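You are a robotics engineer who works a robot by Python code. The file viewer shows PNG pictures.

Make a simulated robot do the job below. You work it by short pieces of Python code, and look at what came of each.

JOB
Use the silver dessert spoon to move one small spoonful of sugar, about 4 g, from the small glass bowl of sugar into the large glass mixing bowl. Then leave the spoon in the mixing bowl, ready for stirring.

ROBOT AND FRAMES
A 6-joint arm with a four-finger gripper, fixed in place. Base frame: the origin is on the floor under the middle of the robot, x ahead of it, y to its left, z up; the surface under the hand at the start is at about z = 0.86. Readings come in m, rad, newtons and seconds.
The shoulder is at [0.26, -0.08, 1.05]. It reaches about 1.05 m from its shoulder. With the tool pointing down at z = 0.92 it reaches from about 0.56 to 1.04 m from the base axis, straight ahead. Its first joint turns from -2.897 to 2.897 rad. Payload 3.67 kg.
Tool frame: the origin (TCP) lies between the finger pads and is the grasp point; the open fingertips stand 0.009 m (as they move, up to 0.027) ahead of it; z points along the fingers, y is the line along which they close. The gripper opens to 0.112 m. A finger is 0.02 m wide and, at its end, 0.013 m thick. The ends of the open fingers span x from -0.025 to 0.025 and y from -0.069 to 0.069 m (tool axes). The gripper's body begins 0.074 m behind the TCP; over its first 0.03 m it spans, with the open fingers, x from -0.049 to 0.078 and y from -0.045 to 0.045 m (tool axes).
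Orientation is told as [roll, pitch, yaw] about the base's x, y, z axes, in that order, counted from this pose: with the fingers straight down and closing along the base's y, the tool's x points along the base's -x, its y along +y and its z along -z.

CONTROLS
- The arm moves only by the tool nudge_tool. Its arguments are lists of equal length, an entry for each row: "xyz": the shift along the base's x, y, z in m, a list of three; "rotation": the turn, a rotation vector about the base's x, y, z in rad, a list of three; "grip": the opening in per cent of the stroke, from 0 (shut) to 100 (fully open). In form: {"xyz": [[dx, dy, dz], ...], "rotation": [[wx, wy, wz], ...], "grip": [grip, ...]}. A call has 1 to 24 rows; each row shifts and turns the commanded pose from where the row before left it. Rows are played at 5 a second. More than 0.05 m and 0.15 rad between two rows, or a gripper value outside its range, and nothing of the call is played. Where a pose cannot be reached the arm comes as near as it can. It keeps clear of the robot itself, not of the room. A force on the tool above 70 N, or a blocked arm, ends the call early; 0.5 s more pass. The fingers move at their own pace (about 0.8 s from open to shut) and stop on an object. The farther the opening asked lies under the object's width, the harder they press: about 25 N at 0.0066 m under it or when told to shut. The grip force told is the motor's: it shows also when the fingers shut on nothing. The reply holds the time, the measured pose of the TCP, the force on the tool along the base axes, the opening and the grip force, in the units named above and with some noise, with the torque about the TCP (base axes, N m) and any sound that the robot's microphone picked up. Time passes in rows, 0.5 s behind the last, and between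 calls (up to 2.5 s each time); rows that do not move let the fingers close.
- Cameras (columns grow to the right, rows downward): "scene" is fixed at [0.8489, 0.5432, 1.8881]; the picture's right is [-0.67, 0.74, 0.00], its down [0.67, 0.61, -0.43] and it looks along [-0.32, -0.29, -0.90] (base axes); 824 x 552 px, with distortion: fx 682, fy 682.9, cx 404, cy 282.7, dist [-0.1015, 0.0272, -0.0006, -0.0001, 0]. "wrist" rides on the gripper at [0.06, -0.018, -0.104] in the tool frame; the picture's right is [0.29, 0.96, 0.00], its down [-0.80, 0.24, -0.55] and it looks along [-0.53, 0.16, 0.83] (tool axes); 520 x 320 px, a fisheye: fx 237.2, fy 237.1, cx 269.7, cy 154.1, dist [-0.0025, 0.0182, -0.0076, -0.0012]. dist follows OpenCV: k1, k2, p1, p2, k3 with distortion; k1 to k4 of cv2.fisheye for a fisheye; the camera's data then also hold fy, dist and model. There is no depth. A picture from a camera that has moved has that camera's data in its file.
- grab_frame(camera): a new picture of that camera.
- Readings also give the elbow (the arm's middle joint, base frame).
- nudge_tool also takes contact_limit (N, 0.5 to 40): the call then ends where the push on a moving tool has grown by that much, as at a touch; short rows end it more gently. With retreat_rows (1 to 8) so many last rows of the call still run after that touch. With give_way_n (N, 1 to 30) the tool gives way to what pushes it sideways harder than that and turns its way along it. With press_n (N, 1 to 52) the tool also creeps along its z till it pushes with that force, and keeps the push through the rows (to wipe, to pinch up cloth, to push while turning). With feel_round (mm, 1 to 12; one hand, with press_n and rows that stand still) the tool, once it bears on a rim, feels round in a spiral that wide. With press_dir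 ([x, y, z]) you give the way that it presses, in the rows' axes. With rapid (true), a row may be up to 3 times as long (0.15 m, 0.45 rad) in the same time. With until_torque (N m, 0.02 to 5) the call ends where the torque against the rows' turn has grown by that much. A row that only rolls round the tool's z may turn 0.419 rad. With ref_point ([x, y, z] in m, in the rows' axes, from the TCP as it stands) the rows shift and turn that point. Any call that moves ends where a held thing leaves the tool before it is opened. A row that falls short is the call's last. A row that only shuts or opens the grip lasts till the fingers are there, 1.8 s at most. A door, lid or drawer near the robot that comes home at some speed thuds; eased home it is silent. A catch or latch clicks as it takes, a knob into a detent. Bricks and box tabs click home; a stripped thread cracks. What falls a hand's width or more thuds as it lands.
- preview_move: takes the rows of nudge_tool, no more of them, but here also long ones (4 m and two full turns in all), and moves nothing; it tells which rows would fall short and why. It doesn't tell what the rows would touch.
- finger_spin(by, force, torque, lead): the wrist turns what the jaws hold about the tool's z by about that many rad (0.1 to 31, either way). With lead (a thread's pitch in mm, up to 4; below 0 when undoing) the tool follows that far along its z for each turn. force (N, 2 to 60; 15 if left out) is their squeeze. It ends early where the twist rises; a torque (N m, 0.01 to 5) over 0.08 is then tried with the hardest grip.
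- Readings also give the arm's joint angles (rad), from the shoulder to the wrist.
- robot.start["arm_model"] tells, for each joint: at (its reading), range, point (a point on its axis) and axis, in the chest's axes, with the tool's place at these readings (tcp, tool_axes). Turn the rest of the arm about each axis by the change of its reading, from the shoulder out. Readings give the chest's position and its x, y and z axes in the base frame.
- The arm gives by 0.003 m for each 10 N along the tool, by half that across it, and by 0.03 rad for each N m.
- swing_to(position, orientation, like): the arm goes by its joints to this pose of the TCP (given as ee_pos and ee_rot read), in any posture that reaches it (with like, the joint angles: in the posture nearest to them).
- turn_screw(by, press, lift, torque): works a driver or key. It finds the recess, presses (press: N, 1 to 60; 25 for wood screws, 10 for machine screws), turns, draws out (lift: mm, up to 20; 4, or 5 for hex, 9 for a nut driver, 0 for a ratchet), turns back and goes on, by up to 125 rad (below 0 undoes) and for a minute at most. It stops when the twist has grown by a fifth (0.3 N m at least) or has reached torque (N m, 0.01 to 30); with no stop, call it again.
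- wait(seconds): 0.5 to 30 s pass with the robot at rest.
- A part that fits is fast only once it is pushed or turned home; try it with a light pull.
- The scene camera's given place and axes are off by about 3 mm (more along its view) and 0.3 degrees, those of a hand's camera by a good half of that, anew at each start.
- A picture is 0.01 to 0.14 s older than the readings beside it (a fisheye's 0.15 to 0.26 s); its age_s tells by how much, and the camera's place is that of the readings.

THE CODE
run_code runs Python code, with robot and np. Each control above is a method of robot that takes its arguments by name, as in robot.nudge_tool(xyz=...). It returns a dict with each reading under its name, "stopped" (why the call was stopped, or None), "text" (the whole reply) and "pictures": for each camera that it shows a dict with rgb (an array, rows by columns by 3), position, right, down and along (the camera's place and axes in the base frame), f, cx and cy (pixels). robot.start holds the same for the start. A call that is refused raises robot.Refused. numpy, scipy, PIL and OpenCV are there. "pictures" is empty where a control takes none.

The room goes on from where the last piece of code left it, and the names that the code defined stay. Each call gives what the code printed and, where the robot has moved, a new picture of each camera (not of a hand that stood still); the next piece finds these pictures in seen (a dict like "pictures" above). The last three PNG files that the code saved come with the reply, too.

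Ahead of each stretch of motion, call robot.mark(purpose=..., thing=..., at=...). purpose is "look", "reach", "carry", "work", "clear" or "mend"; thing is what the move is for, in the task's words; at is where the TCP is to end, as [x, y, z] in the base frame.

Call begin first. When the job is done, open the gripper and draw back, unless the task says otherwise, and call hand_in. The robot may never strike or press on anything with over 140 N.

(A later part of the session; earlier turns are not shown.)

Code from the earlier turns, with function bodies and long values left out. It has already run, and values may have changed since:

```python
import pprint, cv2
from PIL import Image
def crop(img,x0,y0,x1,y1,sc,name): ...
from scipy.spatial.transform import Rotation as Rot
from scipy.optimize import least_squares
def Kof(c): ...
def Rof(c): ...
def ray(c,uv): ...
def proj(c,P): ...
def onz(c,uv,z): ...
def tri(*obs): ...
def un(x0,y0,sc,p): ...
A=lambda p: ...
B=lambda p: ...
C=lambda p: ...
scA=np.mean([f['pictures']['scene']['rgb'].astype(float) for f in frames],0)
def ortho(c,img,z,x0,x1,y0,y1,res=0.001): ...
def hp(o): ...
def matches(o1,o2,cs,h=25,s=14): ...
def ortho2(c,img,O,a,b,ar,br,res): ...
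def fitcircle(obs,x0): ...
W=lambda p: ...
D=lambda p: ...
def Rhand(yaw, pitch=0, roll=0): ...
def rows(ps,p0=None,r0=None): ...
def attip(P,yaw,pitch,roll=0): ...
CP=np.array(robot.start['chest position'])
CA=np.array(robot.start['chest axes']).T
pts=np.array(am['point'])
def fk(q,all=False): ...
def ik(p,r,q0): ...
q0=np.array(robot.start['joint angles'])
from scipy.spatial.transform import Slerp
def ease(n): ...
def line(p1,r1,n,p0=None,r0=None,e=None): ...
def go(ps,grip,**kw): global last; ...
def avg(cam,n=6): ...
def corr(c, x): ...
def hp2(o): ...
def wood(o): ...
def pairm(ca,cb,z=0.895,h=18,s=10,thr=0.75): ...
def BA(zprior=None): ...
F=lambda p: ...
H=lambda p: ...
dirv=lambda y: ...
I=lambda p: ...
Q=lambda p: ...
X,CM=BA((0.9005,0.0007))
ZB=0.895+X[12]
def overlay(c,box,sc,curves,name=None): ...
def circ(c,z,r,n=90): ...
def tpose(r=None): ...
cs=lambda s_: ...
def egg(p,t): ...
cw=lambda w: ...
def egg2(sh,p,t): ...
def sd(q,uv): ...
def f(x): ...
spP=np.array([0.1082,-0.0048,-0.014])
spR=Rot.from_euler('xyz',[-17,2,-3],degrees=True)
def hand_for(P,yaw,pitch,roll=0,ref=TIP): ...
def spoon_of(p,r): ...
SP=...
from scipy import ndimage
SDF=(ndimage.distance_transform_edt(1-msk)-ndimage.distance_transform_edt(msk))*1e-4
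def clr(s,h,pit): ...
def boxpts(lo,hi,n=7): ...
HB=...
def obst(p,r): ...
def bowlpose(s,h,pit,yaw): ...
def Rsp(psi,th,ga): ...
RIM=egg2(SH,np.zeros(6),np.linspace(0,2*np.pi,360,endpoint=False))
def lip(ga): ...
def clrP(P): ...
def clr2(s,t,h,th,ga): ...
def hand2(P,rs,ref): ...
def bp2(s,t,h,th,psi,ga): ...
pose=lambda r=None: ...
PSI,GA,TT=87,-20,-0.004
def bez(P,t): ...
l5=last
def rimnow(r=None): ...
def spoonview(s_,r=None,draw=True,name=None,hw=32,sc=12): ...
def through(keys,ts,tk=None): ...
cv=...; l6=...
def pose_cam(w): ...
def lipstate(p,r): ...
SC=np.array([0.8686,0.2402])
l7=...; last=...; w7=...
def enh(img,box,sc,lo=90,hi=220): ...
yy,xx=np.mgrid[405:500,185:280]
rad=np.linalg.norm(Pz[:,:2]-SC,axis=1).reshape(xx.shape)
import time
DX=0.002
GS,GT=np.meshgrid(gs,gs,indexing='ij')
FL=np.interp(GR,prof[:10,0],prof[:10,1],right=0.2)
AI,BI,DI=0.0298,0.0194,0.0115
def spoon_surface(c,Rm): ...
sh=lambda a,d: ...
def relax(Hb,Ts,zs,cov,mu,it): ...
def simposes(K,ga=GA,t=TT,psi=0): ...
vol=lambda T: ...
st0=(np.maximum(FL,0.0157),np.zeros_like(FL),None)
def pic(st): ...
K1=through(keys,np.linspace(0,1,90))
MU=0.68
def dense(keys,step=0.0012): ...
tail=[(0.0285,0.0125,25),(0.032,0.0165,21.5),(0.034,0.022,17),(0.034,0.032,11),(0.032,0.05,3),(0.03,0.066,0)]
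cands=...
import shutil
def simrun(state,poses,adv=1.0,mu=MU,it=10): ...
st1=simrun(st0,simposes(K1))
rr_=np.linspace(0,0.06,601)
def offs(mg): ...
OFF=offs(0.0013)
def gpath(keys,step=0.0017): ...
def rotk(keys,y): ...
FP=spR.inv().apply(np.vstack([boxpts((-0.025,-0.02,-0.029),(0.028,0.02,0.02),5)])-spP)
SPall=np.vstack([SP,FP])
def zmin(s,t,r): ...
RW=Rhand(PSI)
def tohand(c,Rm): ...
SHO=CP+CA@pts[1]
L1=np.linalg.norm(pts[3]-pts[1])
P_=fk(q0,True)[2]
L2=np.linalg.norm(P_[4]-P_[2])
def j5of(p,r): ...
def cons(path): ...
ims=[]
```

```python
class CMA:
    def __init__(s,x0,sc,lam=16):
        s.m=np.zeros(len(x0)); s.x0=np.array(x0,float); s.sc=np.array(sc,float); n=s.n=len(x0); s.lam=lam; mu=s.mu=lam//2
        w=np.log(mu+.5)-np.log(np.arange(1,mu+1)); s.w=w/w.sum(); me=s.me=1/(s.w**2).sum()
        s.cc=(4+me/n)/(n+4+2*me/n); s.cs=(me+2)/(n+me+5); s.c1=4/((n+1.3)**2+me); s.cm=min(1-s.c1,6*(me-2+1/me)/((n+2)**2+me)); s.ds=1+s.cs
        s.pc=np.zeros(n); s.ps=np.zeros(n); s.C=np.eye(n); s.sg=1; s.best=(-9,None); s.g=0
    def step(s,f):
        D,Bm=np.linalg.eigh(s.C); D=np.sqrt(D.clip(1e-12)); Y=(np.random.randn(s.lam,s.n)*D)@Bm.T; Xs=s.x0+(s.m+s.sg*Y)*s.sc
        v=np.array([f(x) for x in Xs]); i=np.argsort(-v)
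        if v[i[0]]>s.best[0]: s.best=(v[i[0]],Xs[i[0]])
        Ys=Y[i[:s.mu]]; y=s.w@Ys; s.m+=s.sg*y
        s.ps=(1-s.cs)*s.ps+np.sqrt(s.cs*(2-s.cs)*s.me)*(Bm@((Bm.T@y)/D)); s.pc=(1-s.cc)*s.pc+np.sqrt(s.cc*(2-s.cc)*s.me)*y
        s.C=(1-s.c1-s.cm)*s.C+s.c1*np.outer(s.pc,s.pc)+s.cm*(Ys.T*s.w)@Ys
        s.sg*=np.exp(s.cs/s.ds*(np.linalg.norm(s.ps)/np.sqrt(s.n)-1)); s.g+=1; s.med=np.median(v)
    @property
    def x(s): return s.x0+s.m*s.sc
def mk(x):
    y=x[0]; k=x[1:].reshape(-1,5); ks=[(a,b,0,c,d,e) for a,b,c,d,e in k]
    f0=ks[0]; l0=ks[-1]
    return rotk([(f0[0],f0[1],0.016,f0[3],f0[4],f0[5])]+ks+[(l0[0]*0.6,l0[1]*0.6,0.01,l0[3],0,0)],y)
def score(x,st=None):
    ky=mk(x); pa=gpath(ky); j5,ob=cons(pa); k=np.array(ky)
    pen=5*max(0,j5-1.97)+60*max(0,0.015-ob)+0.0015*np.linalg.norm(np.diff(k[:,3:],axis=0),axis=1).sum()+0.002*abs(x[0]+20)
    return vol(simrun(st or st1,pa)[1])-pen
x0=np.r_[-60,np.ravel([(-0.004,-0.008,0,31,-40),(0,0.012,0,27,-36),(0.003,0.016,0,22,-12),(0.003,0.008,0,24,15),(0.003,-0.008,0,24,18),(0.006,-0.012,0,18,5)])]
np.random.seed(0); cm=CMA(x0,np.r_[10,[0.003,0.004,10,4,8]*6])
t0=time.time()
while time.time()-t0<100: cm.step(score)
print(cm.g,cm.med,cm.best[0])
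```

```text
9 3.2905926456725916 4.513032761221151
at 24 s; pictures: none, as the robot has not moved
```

```python
t0=time.time()
while time.time()-t0<200: cm.step(score)
print(cm.g,cm.med,cm.best[0],cm.sg)
ims=[]
for x in (cm.x,cm.best[1]):
    pa=gpath(mk(x)); st=simrun(st1,pa); print(x[0],'\n',(x[1:].reshape(-1,5)*[1e3,1e3,1,1,1]).round(1),vol(st[1]),cons(pa)); ims.append(pic(st))
Image.fromarray(np.hstack(ims)).save('a.png')
```

```text
26 3.9019973961087575 4.846749530179329 0.7656623984368667
-65.64591479758454 
 [[-14.9 -14.4  -1.7  36.3 -46.4]
 [  2.5  16.3 -24.2  25.6 -45.2]
 [  3.2  13.3 -37.1  26.6 -18.4]
 [  5.4  14.3 -32.8  36.9   3. ]
 [ -0.4  -8.7 -56.7  23.9   2. ]
 [  1.7 -10.1 -32.7   6.8   7.5]] 5.342141473332237 (np.float64(1.8911944083603593), 0.04)
-66.05702706322828 
 [[-13.5 -16.1  -0.6  38.  -54.8]
 [  1.6  15.7 -27.4  26.3 -48. ]
 [  0.9  13.1 -39.4  26.6 -19.5]
 [  6.3  15.2 -41.7  35.9  -1. ]
 [ -0.2 -12.2 -67.9  25.1  -0.3]
 [  2.1 -13.  -24.7  11.5   6.1]] 5.192255982642204 (np.float64(1.9595583701655415), 0.049)
at 24 s; pictures: a.png
```

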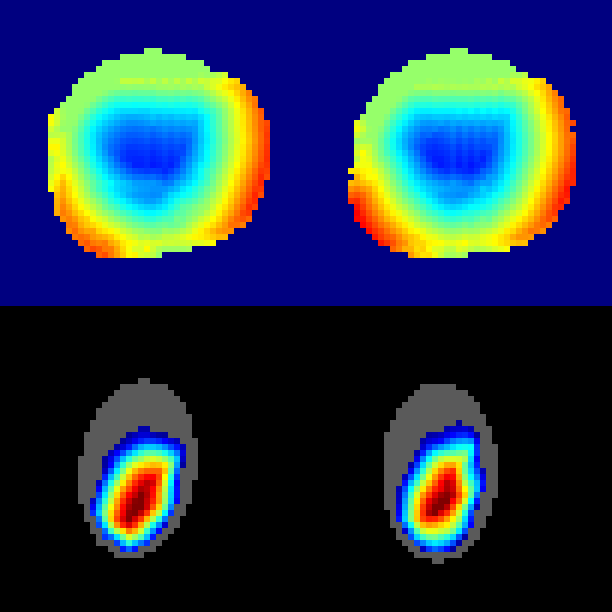

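```python
def score2(x):
    ky=mk(x); pa=gpath(ky); j5,ob=cons(pa); k=np.array(ky)
    pen=5*max(0,j5-1.95)+60*max(0,0.018-ob)+0.003*np.linalg.norm(np.diff(k[:,3:],axis=0),axis=1).sum()+0.01*max(0,-20-k[:,3].min())
    return vol(simrun(st1,pa)[1])-pen
x0=np.r_[-45,np.ravel([(-0.013,-0.013,-4,36,-46),(0.0025,0.016,-22,25.5,-44),(0.0045,0.014,-32,30,-5),(0.0,-0.009,-42,24,2),(0.002,-0.010,-32,9,6)])]
cm2=CMA(x0,np.r_[8,[0.002,0.003,7,3,6]*5])
t0=time.time()
while time.time()-t0<240: cm2.step(score2)
print(cm2.g,cm2.med,cm2.best[0],cm2.sg)
ims=[]
for x in (cm2.x,cm2.best[1]):
    pa=gpath(mk(x)); st=simrun(st1,pa); print(x[0],'\n',(x[1:].reshape(-1,5)*[1e3,1e3,1,1,1]).round(1),vol(st[1]),cons(pa)); ims.append(pic(st))
    print([vol(simrun(st1,[(c+e,R_) for c,R_ in pa])[1]).round(2) for e in ([0,0,0.0015],[0.0015,0,0.001],[0,0.0015,0.001])],[vol(simrun(st1,pa,mu=m)[1]).round(2) for m in (0.58,0.8)])
Image.fromarray(np.hstack(ims)).save('a.png')
```

```text
25 4.961183238627871 5.626430024714502 0.5364265592140026
-58.858768817723366 
 [[-14.2 -17.1 -13.4  32.6 -66. ]
 [  4.   14.8 -27.9  23.2 -47.9]
 [  5.6  14.7 -42.6  27.3   2.9]
 [  1.3  -1.4 -47.4  24.    5.5]
 [  4.4  -8.5 -32.8   7.5   1.6]] 6.749095357907284 (np.float64(1.8925458065683243), 0.067)
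[np.float64(5.23), np.float64(5.91), np.float64(5.81)] [np.float64(6.43), np.float64(7.33)]
-60.58136005739628 
 [[-15.3 -18.2 -11.9  30.5 -67.7]
 [  2.6  11.6 -27.4  23.5 -49.2]
 [  5.9  15.3 -41.7  28.    6.3]
 [  1.3   1.1 -52.7  25.8   7.6]
 [  4.1  -7.8 -35.5  10.1   3.7]] 6.943839228704544 (np.float64(1.8760099200123186), 0.065)
[np.float64(5.31), np.float64(6.06), np.float64(5.84)] [np.float64(6.59), np.float64(7.34)]
at 24 s; pictures: a.png
```

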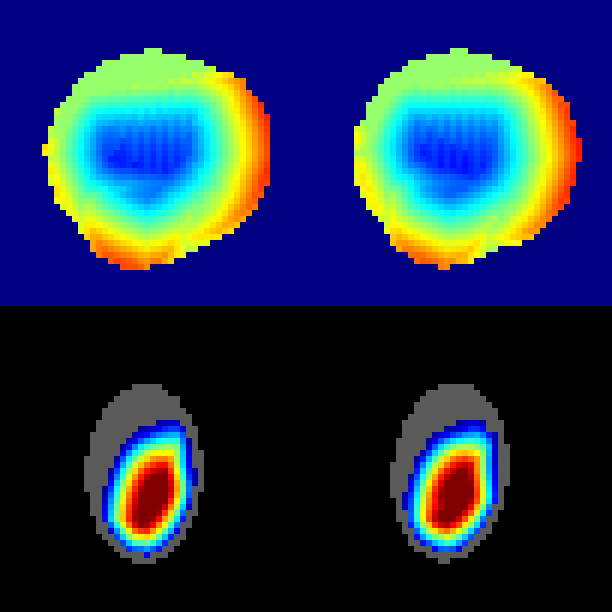

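```python
pa=gpath(mk(cm2.x)); st=st1; ims=[]
for i in range(0,len(pa),5):
    st=simrun(st,pa[i:i+5]); c,Rm=pa[min(i+4,len(pa)-1)]; lo=(RIM@Rm.T+c); lo=lo[lo[:,2].argmin()]
    print(i+4,(c*1e3).round(1),Rot.from_matrix(Rm).as_euler('ZYX',degrees=True).round(),'lip',(lo*1e3).round(1),vol(st[1]).round(2),(vol(st[0]-FL)+vol(st[1])).round(2)); ims.append(pic(st)[::3,::3].repeat(2,0).repeat(2,1))
n=len(ims)//2; Image.fromarray(np.vstack([np.hstack(ims[-2*n:-n]),np.hstack(ims[-n:])])).save('a.png')
```

```text
4 [-21.5   3.3  26.9] [-72.  32. -66.] lip [-12.8  -6.6   5.4] 2.23 29.84
9 [-7.7  3.7 25.8] [-76.  29. -62.] lip [ 1.5 -6.8  5.4] 4.17 29.84
14 [10.2  4.2 25.3] [-83.  24. -54.] lip [20.3 -7.2  6.9] 7.95 29.84
19 [15.   4.2 27. ] [-90.  24. -39.] lip [ 24.9 -12.4  10.8] 9.03 29.84
24 [15.4  3.5 25. ] [-98.  26.  -7.] lip [ 14.  -23.3  11.4] 9.97 29.84
29 [14.   2.2 23.7] [-103.   27.    4.] lip [  6.8 -23.6   9.9] 9.31 29.84
34 [ 4.  -0.2 23. ] [-106.   26.    5.] lip [ -5.1 -25.7  10. ] 8.81 29.84
39 [-2.2 -3.6 26.3] [-104.   21.    5.] lip [-11.3 -29.9  15.3] 8.26 29.84
44 [-4.9 -8.  36. ] [-92.   9.   2.] lip [ -8.2 -37.4  31.2] 6.93 29.84
49 [-3.  -4.9 54.8] [-92.   0.   0.] lip [ -3.9 -35.1  54.8] 6.75 29.84
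at 24 s; pictures: a.png
```

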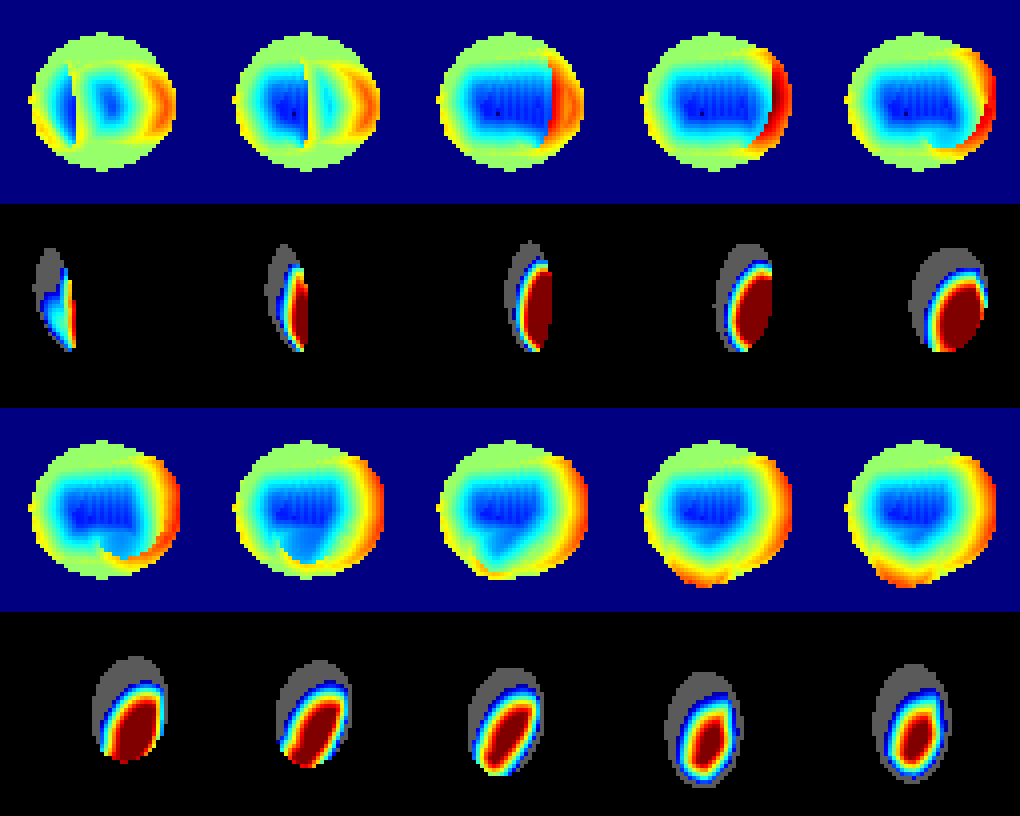

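```python
def single(y,ro=-62,dy=-18,p0=31,p1=23.5,p2=24):
    return rotk([(-0.004,-0.021,0.016,-dy*0.7,p0,ro),(-0.004,-0.021,0,-dy*0.7,p0,ro),(-0.0035,0.0145,0,0,p1,-48),(-0.002,0.0165,0,dy*0.4,p2,-14),(0.001,0.015,0,dy*0.6,17,4),(0.002,0.009,0,dy*0.5,7,3),(0.001,0.003,0.008,dy*0.4,0,0)],y)
ims=[]
for y in (-25,-45,-65,-85):
    for dy in (0,-18):
        pa=gpath(single(y,dy=dy),0.0012); st=simrun(st1,pa,it=25); print(y,dy,vol(st[1]).round(2),(st[1]>3e-4).sum()*4,np.round(cons(pa),3),'1.5 higher',vol(simrun(st1,[(c+[0,0,0.0015],R_) for c,R_ in pa],it=25)[1]).round(2))
    ims.append(pic(st))
Image.fromarray(np.hstack(ims)).save('a.png')
```

```text
-25 0 3.87 812 [1.585 0.025] 1.5 higher 2.83
-25 -18 4.51 856 [1.539 0.033] 1.5 higher 3.42
-45 0 4.32 868 [1.517 0.038] 1.5 higher 3.24
-45 -18 5.09 928 [1.499 0.047] 1.5 higher 3.91
-65 0 4.86 868 [1.768 0.053] 1.5 higher 3.67
-65 -18 5.32 924 [1.593 0.061] 1.5 higher 4.07
-85 0 4.99 884 [2.044 0.065] 1.5 higher 3.77
-85 -18 5.4 904 [1.86  0.076] 1.5 higher 4.13
at 24 s; pictures: a.png
```

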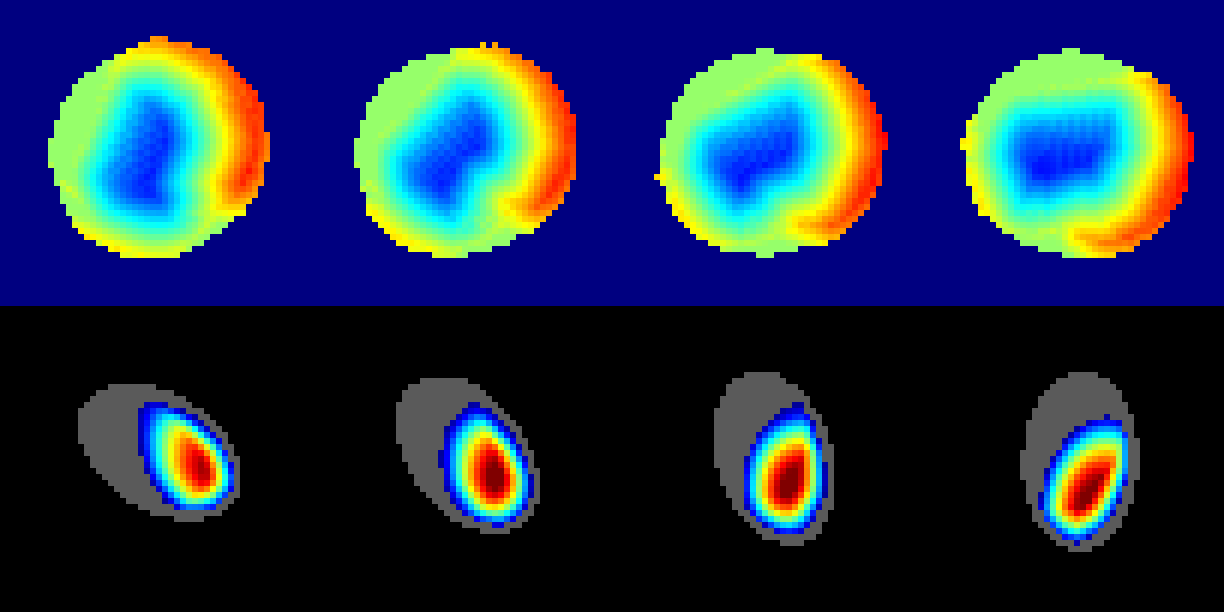

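```python
OFF=offs(0.001)
def mk3(x):
    a=x.reshape(4,5); ks=[(s,t,0,y,p,r) for s,t,y,p,r in a]; f0=ks[0]; l0=ks[-1]
    return rotk([(f0[0],f0[1]+0.002,0.016,f0[3],f0[4],f0[5])]+ks+[(l0[0],l0[1]*0.6,0,l0[3],7,2),(0.001,0.002,0.008,l0[3],0,0)],-60)
def score3(x):
    ky=mk3(x); pa=gpath(ky,0.0015); j5,ob=cons(pa); k=np.array(ky)
    pen=5*max(0,j5-1.9)+60*max(0,0.03-ob)+0.004*np.linalg.norm(np.diff(k[:,3:],axis=0),axis=1).sum()+0.05*max(0,-76-k[:,3].min())+0.1*max(0,-66-k[:,5].min())
    return vol(simrun(st1,[(c+[0,0,0.0008],R_) for c,R_ in pa],it=18)[1])-pen
x0=np.ravel([(-0.004,-0.021,13,31,-63),(-0.0035,0.0145,0,23.5,-48),(-0.002,0.0165,-9,24,-14),(0.001,0.013,-14,17,4)])
cm3=CMA(x0,[0.0015,0.002,4,2,4]*4,lam=12)
t0=time.time()
while time.time()-t0<220: cm3.step(score3)
print(cm3.g,cm3.med,cm3.best[0]); x=cm3.x
pa=gpath(mk3(x),0.0012); st=simrun(st1,pa,it=25); print((x.reshape(-1,5)*[1e3,1e3,1,1,1]).round(1),vol(st[1]),cons(pa))
print([vol(simrun(st1,[(c+e,R_) for c,R_ in pa],it=25)[1]).round(2) for e in ([0,0,0.0015],[0,0,0.0025])])
q=np.array(last['joint angles'])
for c,Rm in pa[::5]:
    h=tohand(c,Rm); q,e=ik(*h,q); P=h[1].apply(HB)+h[0]-np.r_[SC,ZB]; print(h[0],q.round(2),round(clrP(P)*1e3),round(P[:,2].min()*1e3),round(clrP(SP@Rm.T+c)*1e3,1))
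```

```text
22 4.61600446073138 5.094687303451832
[[ -3.5 -24.2  11.7  29.1 -65.7]
 [ -3.4  12.    5.8  22.1 -42.8]
 [ -4.2  13.5  -6.8  27.6  -7. ]
 [  3.3  10.2  -4.3  17.5   8.1]] 6.064653147730623 (np.float64(1.5583701013253033), 0.036)
[np.float64(4.8), np.float64(4.0)]
[0.7998 0.1671 1.0022] [-0.8   0.72  0.    1.62 -0.8   1.43  0.21] 49 61 6.2
[0.8007 0.1654 0.9878] [-0.8   0.74  0.    1.63 -0.8   1.41  0.23] 42 46 1.0
[0.7941 0.1745 0.9819] [-0.8   0.74  0.    1.59 -0.72  1.4   0.23] 37 40 0.9
[0.7822 0.1914 0.976 ] [-0.79  0.73  0.    1.52 -0.54  1.38  0.22] 33 35 0.9
[0.7759 0.201  0.9761] [-0.74  0.73  0.    1.43 -0.34  1.4   0.18] 33 36 0.9
[0.7736 0.2107 0.9804] [-0.64  0.77  0.    1.25 -0.01  1.53  0.13] 35 44 1.0
[0.7734 0.2162 0.9831] [-0.54  0.79  0.    1.19  0.25  1.57  0.13] 35 45 1.0
[0.7751 0.211  0.9761] [-0.47  0.75  0.    1.27  0.4   1.46  0.01] 31 37 0.9
[0.7751 0.2065 0.9684] [-0.44  0.69  0.    1.39  0.46  1.31 -0.11] 29 30 1.0
[0.7719 0.2022 0.9604] [-0.48  0.6   0.    1.54  0.38  1.08 -0.14] 26 26 0.9
[0.7699 0.1979 0.9606] [-0.49  0.54  0.    1.64  0.37  0.94 -0.16] 28 28 6.9
at 24 s; pictures: none, as the robot has not moved
```

```python
ky3=mk3(cm3.x); full=gpath(ky3[:-1]+[ky3[-1][:2]+(0.016,)+ky3[-1][3:]],0.0006)
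def tobowl(p,r):
    c,rs=spoon_of(p,r); return RW.inv().apply(c-np.r_[SC,ZB]),(RW.inv()*rs)
def best_pose(w):
    a,b=pose(); c,d=pose_cam(w); return (a+c)/2,Rot.concatenate([b,d]).mean()
pn=best_pose(w7); c0,rs0=tobowl(*pn); c1,R1=full[0]
tr=line(c1,Rot.from_matrix(R1),15,c0,rs0)
tr=[(np.r_[c[:2],c0[2]+(c1[2]-c0[2])*t**1.6],r.as_matrix()) for (c,r),t in zip(tr,ease(15))]
for c,Rm in tr[::2]:
    lo=(RIM@Rm.T+c); lo=lo[lo[:,2].argmin()]; print((lo*1e3).round(),round(clrP(SPall@Rm.T+c)*1e3,1),obst(*tohand(c,Rm)))
ps=[tohand(*p) for p in tr]; x,r=rows(ps,*pn); print(np.linalg.norm(r,axis=1).max())
pv=robot.preview_move(xyz=x,rotation=r,grip=[0]*len(x))['text']; print(pv)
if 'every row' in pv:
    robot.mark(purpose='work',thing='scoop a small spoonful of sugar from the small glass bowl',at=[float(a) for a in tohand(*full[-1])[0]])
    last=robot.nudge_tool(xyz=x,rotation=r,grip=[0]*len(x)); print(last['text'])
    w8=avg('wrist'); s8=avg('scene'); l8=last
    c,rs=tobowl(*best_pose(w8)); print(c-c1,(rs*Rot.from_matrix(R1).inv()).as_rotvec())
    print(spoonview(s8,name='a.png',hw=55,sc=9)[1])
```

```text
[26.  7. 66.] 23.7 (0.03, 0.049)
[24.  5. 63.] 26.7 (0.043, 0.057)
[19.  3. 57.] 25.1 (0.062, 0.069)
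[13. -1. 48.] 21.5 (0.078, 0.083)
[ 6. -5. 39.] 16.5 (0.09, 0.093)
[-1. -9. 30.] 11.4 (0.097, 0.099)
[ -7. -12.  24.] 7.6 (0.101, 0.104)
[ -9. -13.  22.] 6.2 (0.103, 0.106)
0.12161632849325749
every row is in reach
clock: 28.3
ee_pos: [0.7984, 0.1663, 1.0027]
ee_rot: [-0.816, 0.521, 0.75]
force: [-1.0, -0.4, -0.4]
wrist_torque: [-0.02, 0.03, 0.0]
grip_width: 0.0114
grasp_force: 24.7
joint angles: [-0.803, 0.716, 0.0, 1.63, -0.801, 1.424, 0.213]
elbow: [0.4721, 0.1419, 1.3449]
joints allow a turn about the tool's z of: [2.793, -3.142]
chest position: [0.2603, -0.0006, 1.049]
chest axes: [[1.0, 0.0, -0.0016], [0.0, 1.0, -0.0008], [0.0016, 0.0008, 1.0]]
[-0.0009  0.0015  0.0007] [-0.0005 -0.0016  0.0051]
[160 387]
at 29 s; pictures: scene, wrist, a.png
```

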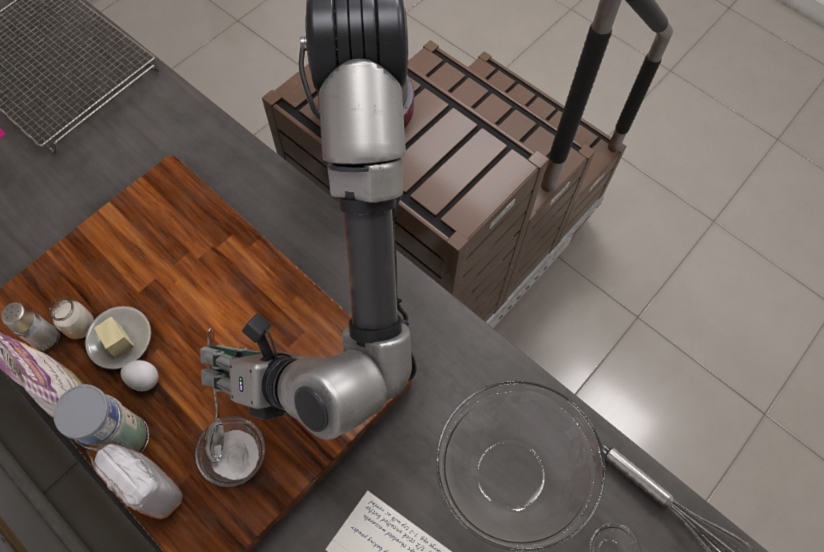

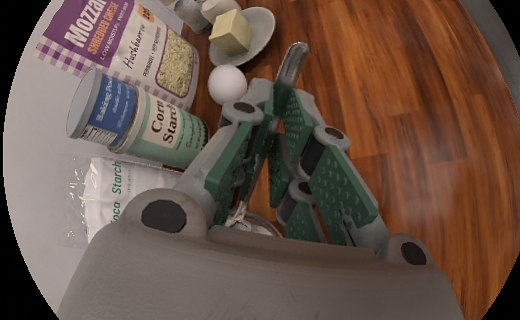

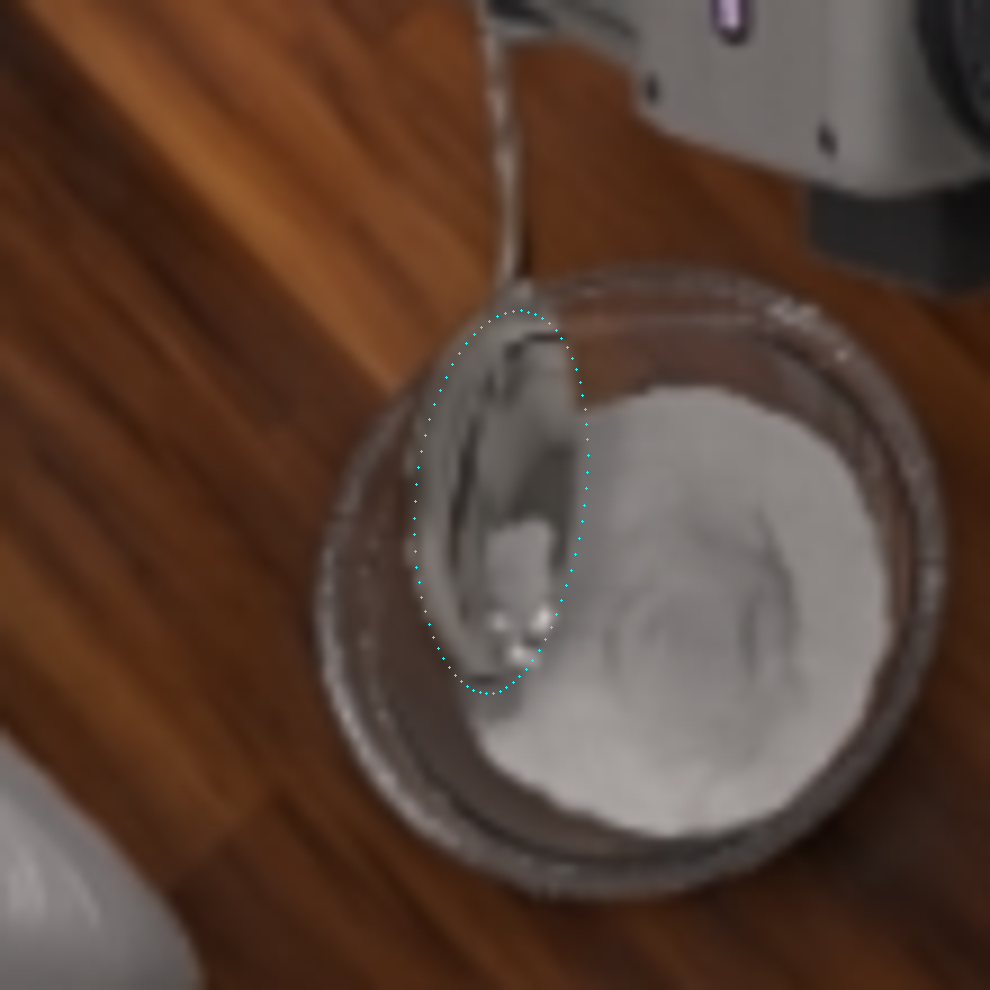

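```python
cs_=np.array([c for c,_ in full]); rs_=Rot.from_matrix([R_ for _,R_ in full])
dl=np.hypot(np.linalg.norm(np.diff(cs_,axis=0),axis=1),0.045*(rs_[1:]*rs_[:-1].inv()).magnitude()); cum=np.r_[0,np.cumsum(dl)]+np.arange(len(full))*1e-7
tq=np.linspace(0,cum[-1],25)[1:]; tq[-1]=cum[-1]
sel=[(np.array([np.interp(t,cum,cs_[:,k]) for k in range(3)]),Slerp(cum,rs_)(t).as_matrix()) for t in tq]
print([round(float(clrP(SP@Rm.T+c))*1e3,1) for c,Rm in sel])
ps=[tohand(c+[0.0006,0,0],Rm) for c,Rm in sel]; x,r=rows(ps,*best_pose(w8)); print(np.linalg.norm(r,axis=1).max())
pv=robot.preview_move(xyz=x,rotation=r,grip=[0]*len(x))['text']; print(pv)
if 'every row' in pv:
    last=robot.nudge_tool(xyz=x,rotation=r,grip=[0]*len(x),contact_limit=4); print(last['text'])
    w9=avg('wrist'); s9=avg('scene',16); l9=last
    c,rs=tobowl(*best_pose(w9)); print(c,rs.as_euler('ZYX',degrees=True))
    print(spoonview(s9,name='a.png',hw=55,sc=9)[1])
    Image.fromarray(np.hstack([overlay(w,(205,30,325,240),5,[]) for w in (w7,w9)])).save('b.png')
    Image.fromarray(enh(s9['rgb'],(196,414,268,486),14)).save('c.png')
```

```text
[3.5, 1.7, 1.0, 0.9, 0.9, 0.9, 0.9, 0.9, 0.9, 0.9, 1.0, 1.0, 0.9, 0.9, 1.0, 1.0, 0.9, 1.0, 0.9, 0.9, 2.9, 7.0, 11.6, 16.5]
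0.13659661434997328
every row is in reach
clock: 34.7
ee_pos: [0.7714, 0.1993, 0.9685]
ee_rot: [0.293, -0.041, 0.434]
force: [-0.5, -0.5, -0.5]
wrist_torque: [-0.04, 0.0, -0.01]
grip_width: 0.0108
grasp_force: 24.7
joint angles: [-0.494, 0.527, 0.0, 1.642, 0.363, 0.946, -0.157]
elbow: [0.4772, 0.0351, 1.396]
joints allow a turn about the tool's z of: [3.142, -2.793]
chest position: [0.2603, -0.001, 1.049]
chest axes: [[1.0, 0.0001, -0.0016], [-0.0001, 1.0, -0.0004], [0.0016, 0.0004, 1.0]]
[ 0.0036 -0.0002  0.0588] [-64.4223   0.4415   0.0075]
[172 395]
at 35 s; pictures: scene, wrist, a.png, b.png, c.png
```

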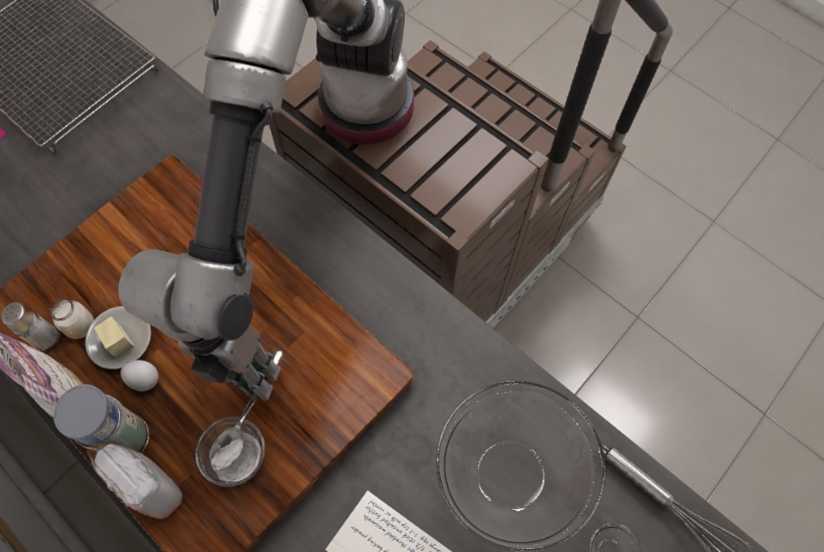

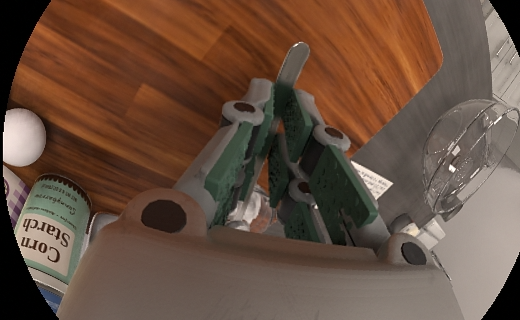

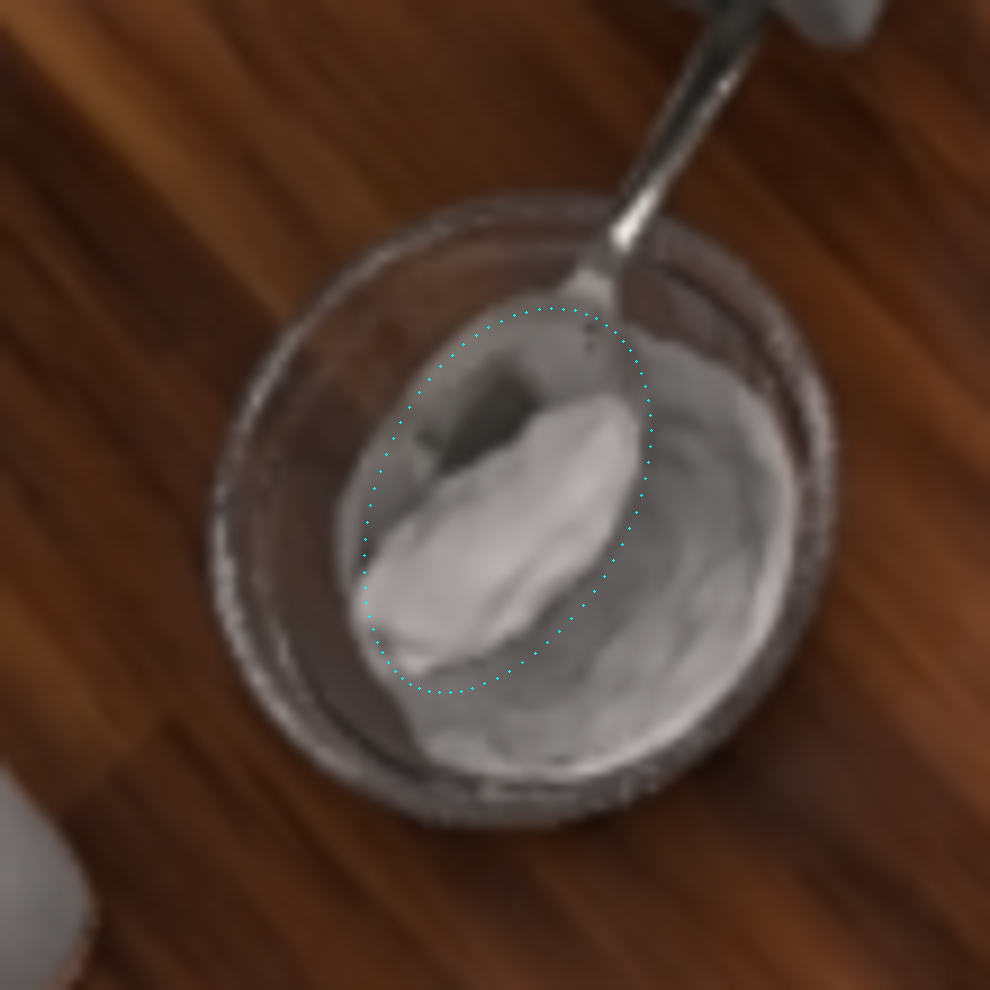

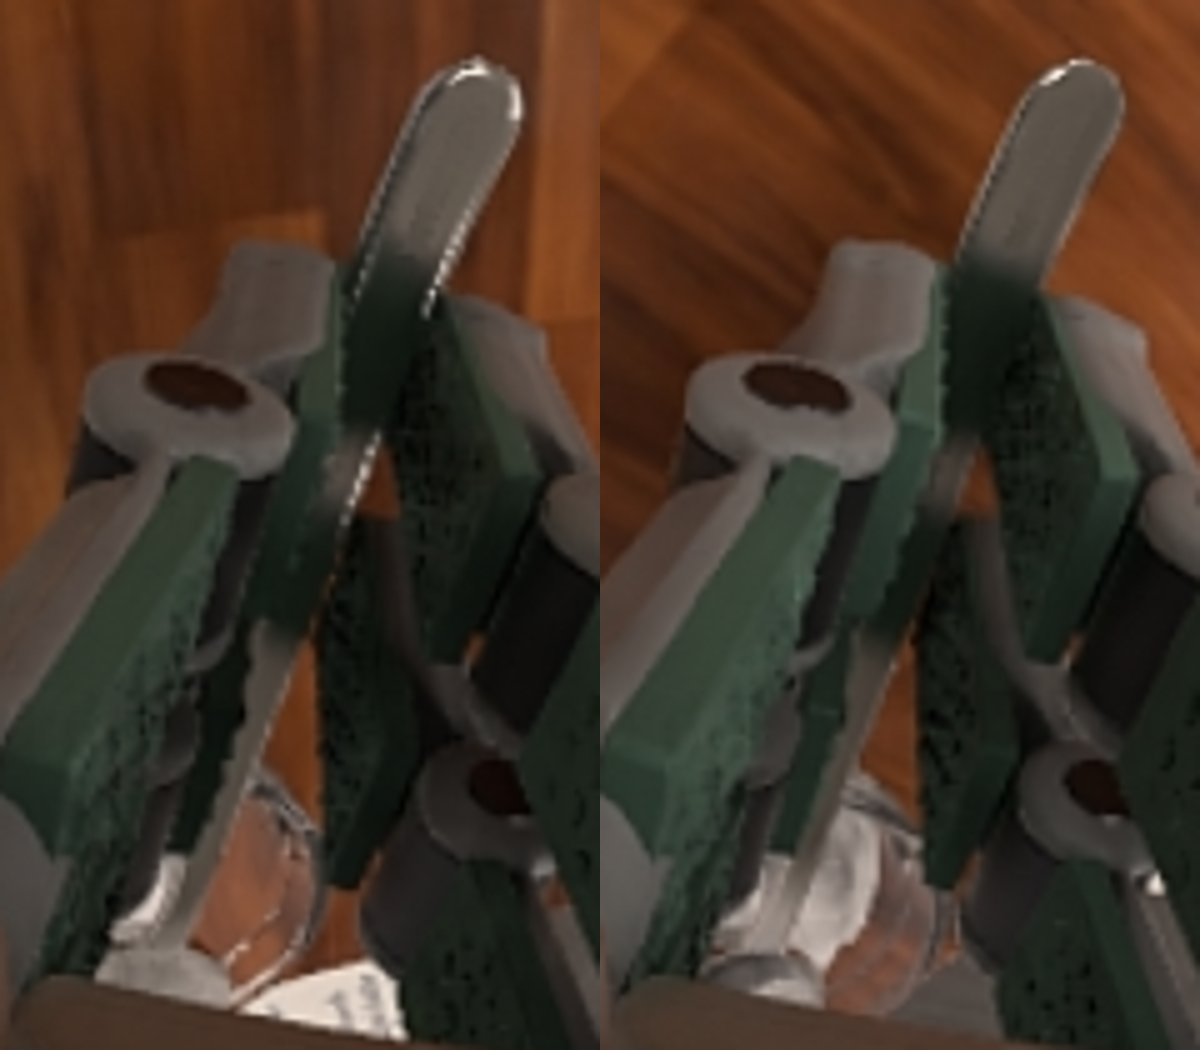

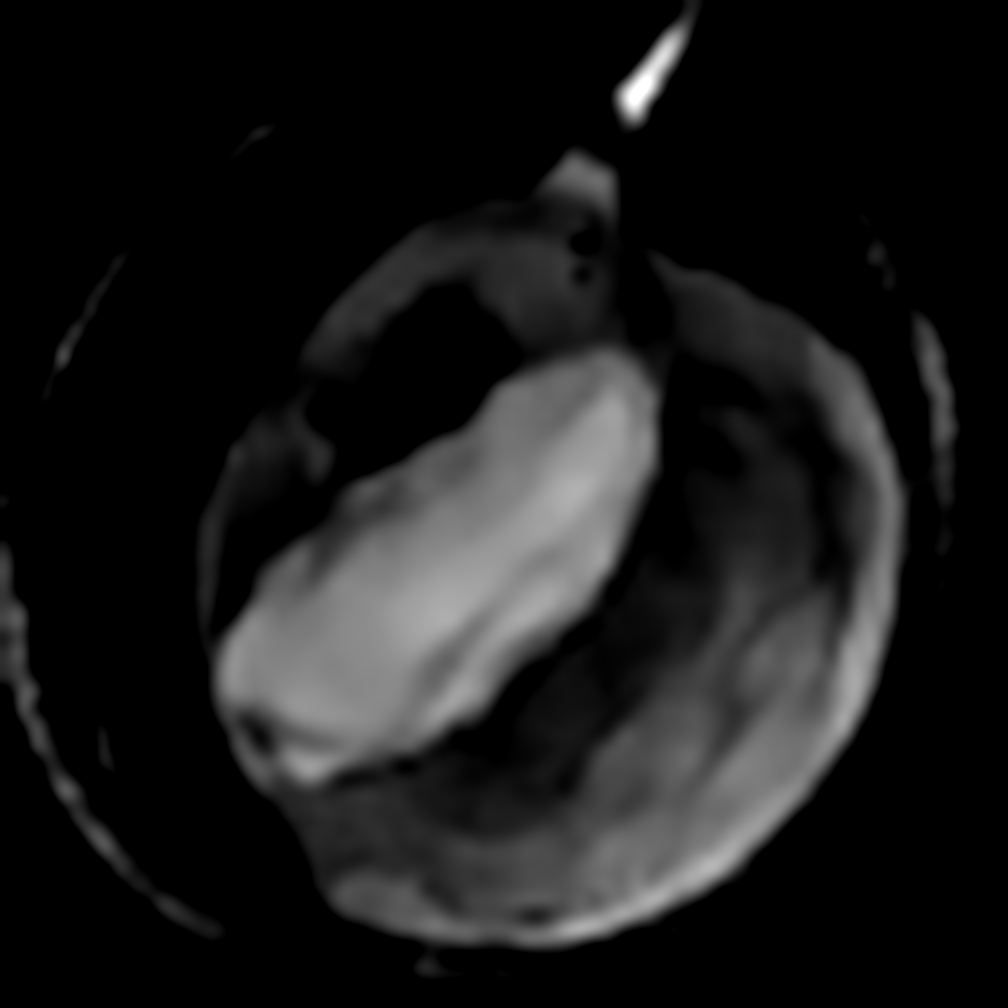

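```python
c,rs=spoon_of(*best_pose(w9)); ax=rs.as_matrix()
o=ortho2(CM['s'],(s9['rgb']*1.35).clip(0,255),c,ax[:,0],-ax[:,1],(-0.045,0.04),(-0.03,0.03),0.0001).copy()
for k in range(50,850,100): cv2.line(o,(k,295),(k,305),(0,255,255),1)
for k in range(0,600,100): cv2.line(o,(445,k),(455,k),(0,255,255),1)
Image.fromarray(o).save('a.png')
poly=un(196,414,14,[(610,345),(655,385),(660,460),(625,560),(570,630),(490,700),(400,750),(310,785),(240,740),(213,670),(260,570),(340,490),(440,440),(500,380)])
P=onz(CM['s'],poly,c[2]-0.002); print('footprint mm2',cv2.contourArea((P[:,:2]*1e3).astype(np.float32)), cv2.minAreaRect((P[:,:2]*1e3).astype(np.float32))[1])
poly=un(200,418,15,[(512,415),(595,425),(620,520),(545,710),(490,745),(420,722),(345,660),(410,530),(495,480)])
P=onz(CM['s'],poly,0.963); print('first footprint mm2',cv2.contourArea((P[:,:2]*1e3).astype(np.float32)))
camb=RW.inv().apply(CM['s']['position']-np.r_[SC,ZB])
def apparent(st,cz):
    T=cv2.resize(st[1],None,fx=4,fy=4,interpolation=cv2.INTER_LINEAR); Z=cv2.resize(np.where(st[4],st[3]+st[1],cz),None,fx=4,fy=4); A_=cv2.resize(GS,None,fx=4,fy=4); B_=cv2.resize(GT,None,fx=4,fy=4)
    m=T>5e-4; P=np.c_[A_[m],B_[m],Z[m]]; P2=camb+(P-camb)*((cz-camb[2])/(P[:,2]-camb[2]))[:,None]
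    hull=cv2.convexHull((P2[:,:2]*1e3).astype(np.float32)); return round(cv2.contourArea(hull)),np.round(cv2.minAreaRect(hull)[1],1)
ims=[]
for mu in (0.6,0.68,0.8):
  for dz in (0,0.0012,0.0024):
    a=simrun(st0,[(c_+[0,0,dz],R_) for c_,R_ in simposes(K1)],mu=mu,it=25)
    b=simrun(a,[(c_+[0,0,dz],R_) for c_,R_ in tr+full[::1]],mu=mu,it=25)
    print(mu,dz,'first',vol(a[1]).round(2),apparent(a,0.064+dz),'second',vol(b[1]).round(2),apparent(b,0.057+dz))
    if mu==0.68: ims.append(pic(b))
Image.fromarray(np.hstack(ims)).save('b.png')
m=(rad>0.0445)&(rad<0.051)&~((xx>236)&(yy<432))
a,b=g_(scA),g_(s9['rgb']) if False else None
```

```text
footprint mm2 1047.8635449679568 (26.186729431152344, 50.99472427368164)
first footprint mm2 437.6501394957304
0.6 0 first 1.92 (489, array([21.6, 29. ])) second 5.65 (922, array([42.6, 28.8]))
0.6 0.0012 first 1.51 (428, array([20.2, 27.3])) second 4.76 (836, array([40.7, 27.2]))
0.6 0.0024 first 1.0 (346, array([25.6, 17.5])) second 3.98 (758, array([39.2, 25.2]))
0.68 0 first 1.82 (451, array([20.8, 28.4])) second 5.89 (907, array([43.1, 28. ]))
0.68 0.0012 first 1.47 (399, array([19.2, 27.2])) second 4.94 (821, array([40.7, 26.7]))
0.68 0.0024 first 0.97 (316, array([16.1, 26.1])) second 4.11 (746, array([39.2, 25. ]))
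0.8 0 first 1.76 (415, array([19.7, 28.6])) second 6.19 (887, array([43.2, 27.4]))
0.8 0.0012 first 1.4 (363, array([29.1, 16.7])) second 5.17 (795, array([41.2, 25.5]))
0.8 0.0024 first 0.92 (280, array([14.3, 25.2])) second 4.26 (717, array([39.7, 23.9]))
Traceback (most recent call last):
  File "code39", line 24, in <module>
    a,b=g_(scA),g_(s9['rgb']) if False else None
        ^^
NameError: name 'g_' is not defined
at 35 s; pictures: a.png, b.png
```

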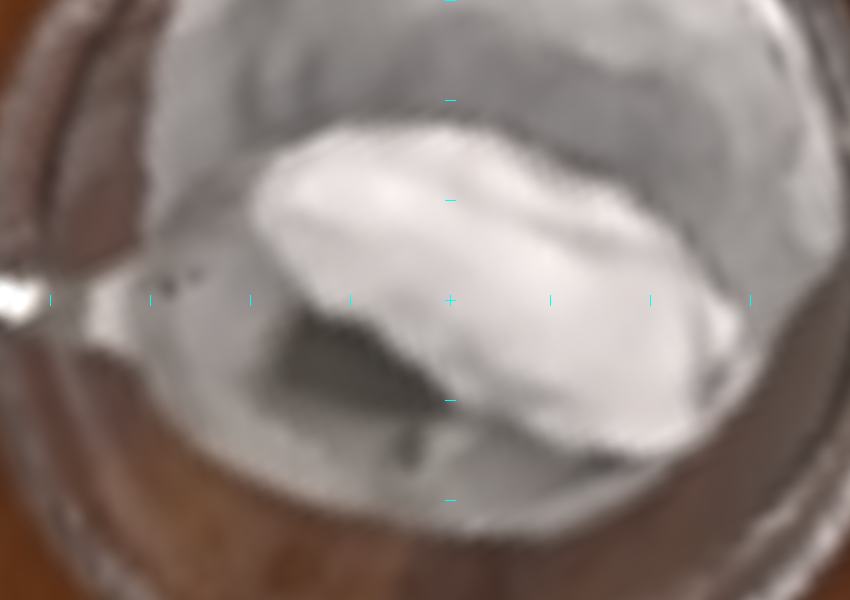

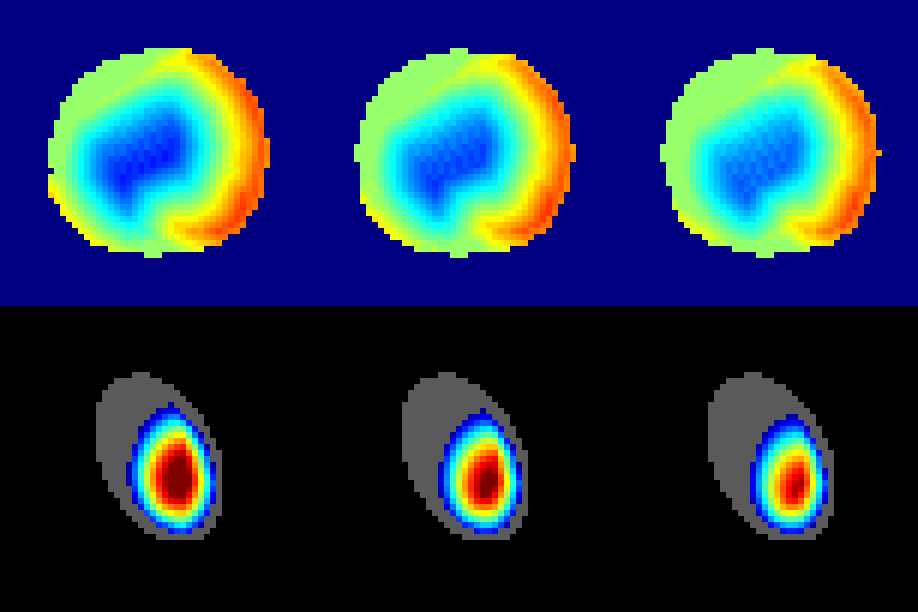

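```python
poly=un(196,414,14,[(608,350),(650,387),(655,460),(620,557),(567,626),(487,696),(398,745),(310,778),(245,735),(219,670),(264,573),(343,494),(443,444),(503,384)])
poly=np.vstack([np.linspace(a,b,6,endpoint=False) for a,b in zip(poly,np.roll(poly,-1,0))])
from matplotlib.path import Path
from scipy.interpolate import griddata
c,rs=spoon_of(*best_pose(w9)); cc=c+rs.apply([-0.0005,-0.0022,0.001])
o_=rs.inv().apply(CM['s']['position']-cc); dd=rs.inv().apply(ray(CM['s'],poly))
for dep,ex in ((0.009,1),(0.0115,1),(0.0115,0.7)):
    fz=lambda x,y:-dep*np.clip(1-(x/AI)**2-(y/(BI*(1-0.08*x/AI)))**2,0,1)**ex
    Bd=[]
    for d in dd:
        zz=np.linspace(0,-0.013,200); P=o_+d*((zz-o_[2])/d[2])[:,None]; Bd.append(P[np.argmax(P[:,2]<=fz(P[:,0],P[:,1])+1e-9)])
    Bd=np.array(Bd); gx,gy=np.mgrid[-0.03:0.03:0.0005,-0.02:0.02:0.0005]; Gp=np.c_[gx.ravel(),gy.ravel()]; Gp=Gp[Path(Bd[:,:2]).contains_points(Gp)]
    ds=np.linalg.norm(Gp[:,None]-Bd[None,:,:2],axis=2); f0=fz(*Gp.T)
    w=1/(ds+1e-5)**3; mem=(w*Bd[:,2]).sum(1)/w.sum(1)
    print(dep,ex,'area',len(Gp)/4,'flat',np.maximum(mem-f0,0).sum()*.25,'heaped',[round(float(np.maximum((Bd[:,2]+mu*ds).min(1)-f0,0).sum()*.25),2) for mu in (0.6,0.7,0.8)])
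m=(rad>0.0445)&(rad<0.051)&~((xx>236)&(yy<432))
gg=lambda im:(lambda a:a-cv2.GaussianBlur(a,(0,0),2))(np.log(im.mean(2)+5)[405:500,185:280].astype(np.float32))
a,b=gg(scA),gg(s9['rgb']); print('bowl shift px',least_squares(lambda p:(ndimage.shift(a,p[:2],order=3)*p[2]-b)[m],[0.1,0.1,1],diff_step=1e-2).x)
MB=np.array([0.6155,0.5505])
cv=[(circ(MB,0.963,0.1148,150),(0,255,255)),(circ(MB,0.866,0.05),(255,0,0))]
overlay(cw(w9),(400,80,520,240),7,cv,'a.png')
Image.fromarray(np.hstack([overlay(w,(205,190,275,240),10,[(rimnow(l),(0,255,255))]) for w,l in ((cw(w7),l7),(cw(w9),l9))])).save('b.png')
```

```text
Traceback (most recent call last):
  File "code40", line 3, in <module>
    from matplotlib.path import Path
ModuleNotFoundError: No module named 'matplotlib'
at 35 s; pictures: none, as the robot has not moved
```

```python
c,rs=spoon_of(*best_pose(w9)); cc=c+rs.apply([-0.0005,-0.0022,0.001])
o_=rs.inv().apply(CM['s']['position']-cc); dd=rs.inv().apply(ray(CM['s'],poly))
for dep,ex in ((0.009,1),(0.0115,1),(0.0115,0.7)):
    fz=lambda x,y:-dep*np.clip(1-(x/AI)**2-(y/(BI*(1-0.08*x/AI)))**2,0,1)**ex
    Bd=[]
    for d in dd:
        zz=np.linspace(0,-0.013,200); P=o_+d*((zz-o_[2])/d[2])[:,None]; Bd.append(P[np.argmax(P[:,2]<=fz(P[:,0],P[:,1])+1e-9)])
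    Bd=np.array(Bd); gx,gy=np.mgrid[-0.03:0.03:0.0005,-0.02:0.02:0.0005]; Gp=np.c_[gx.ravel(),gy.ravel()]
    ct=(Bd[:,:2]*1e3).astype(np.float32); Gp=Gp[[cv2.pointPolygonTest(ct,(float(a*1e3),float(b*1e3)),False)>0 for a,b in Gp]]
    ds=np.linalg.norm(Gp[:,None]-Bd[None,:,:2],axis=2); f0=fz(*Gp.T)
    w=1/(ds+1e-5)**3; mem=(w*Bd[:,2]).sum(1)/w.sum(1)
    print(dep,ex,'area',len(Gp)/4,'flat',np.maximum(mem-f0,0).sum()*.25,'heaped',[round(float(np.maximum((Bd[:,2]+mu*ds).min(1)-f0,0).sum()*.25),2) for mu in (0.6,0.7,0.8)])
m=(rad>0.0445)&(rad<0.051)&~((xx>236)&(yy<432))
gg=lambda im:(lambda a:a-cv2.GaussianBlur(a,(0,0),2))(np.log(im.mean(2)+5)[405:500,185:280].astype(np.float32))
a,b=gg(scA),gg(s9['rgb']); print('bowl shift px',least_squares(lambda p:(ndimage.shift(a,p[:2],order=3)*p[2]-b)[m],[0.1,0.1,1],diff_step=1e-2).x)
MB=np.array([0.6155,0.5505])
cv=[(circ(MB,0.963,0.1148,150),(0,255,255)),(circ(MB,0.866,0.05),(255,0,0))]
overlay(cw(w9),(400,80,520,240),7,cv,'a.png')
Image.fromarray(np.hstack([overlay(w,(205,190,275,240),10,[(rimnow(l),(0,255,255))]) for w,l in ((cw(w7),l7),(cw(w9),l9))])).save('b.png')
```

```text
0.009 1 area 1042.5 flat 2.4661260356607873 heaped [4.6, 5.27, 5.91]
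0.0115 1 area 1059.5 flat 3.27222764000757 heaped [4.92, 5.69, 6.4]
0.0115 0.7 area 1055.0 flat 3.2161543604633884 heaped [4.94, 5.66, 6.34]
bowl shift px [-0.0275  0.1057  0.987 ]
at 35 s; pictures: a.png, b.png
```

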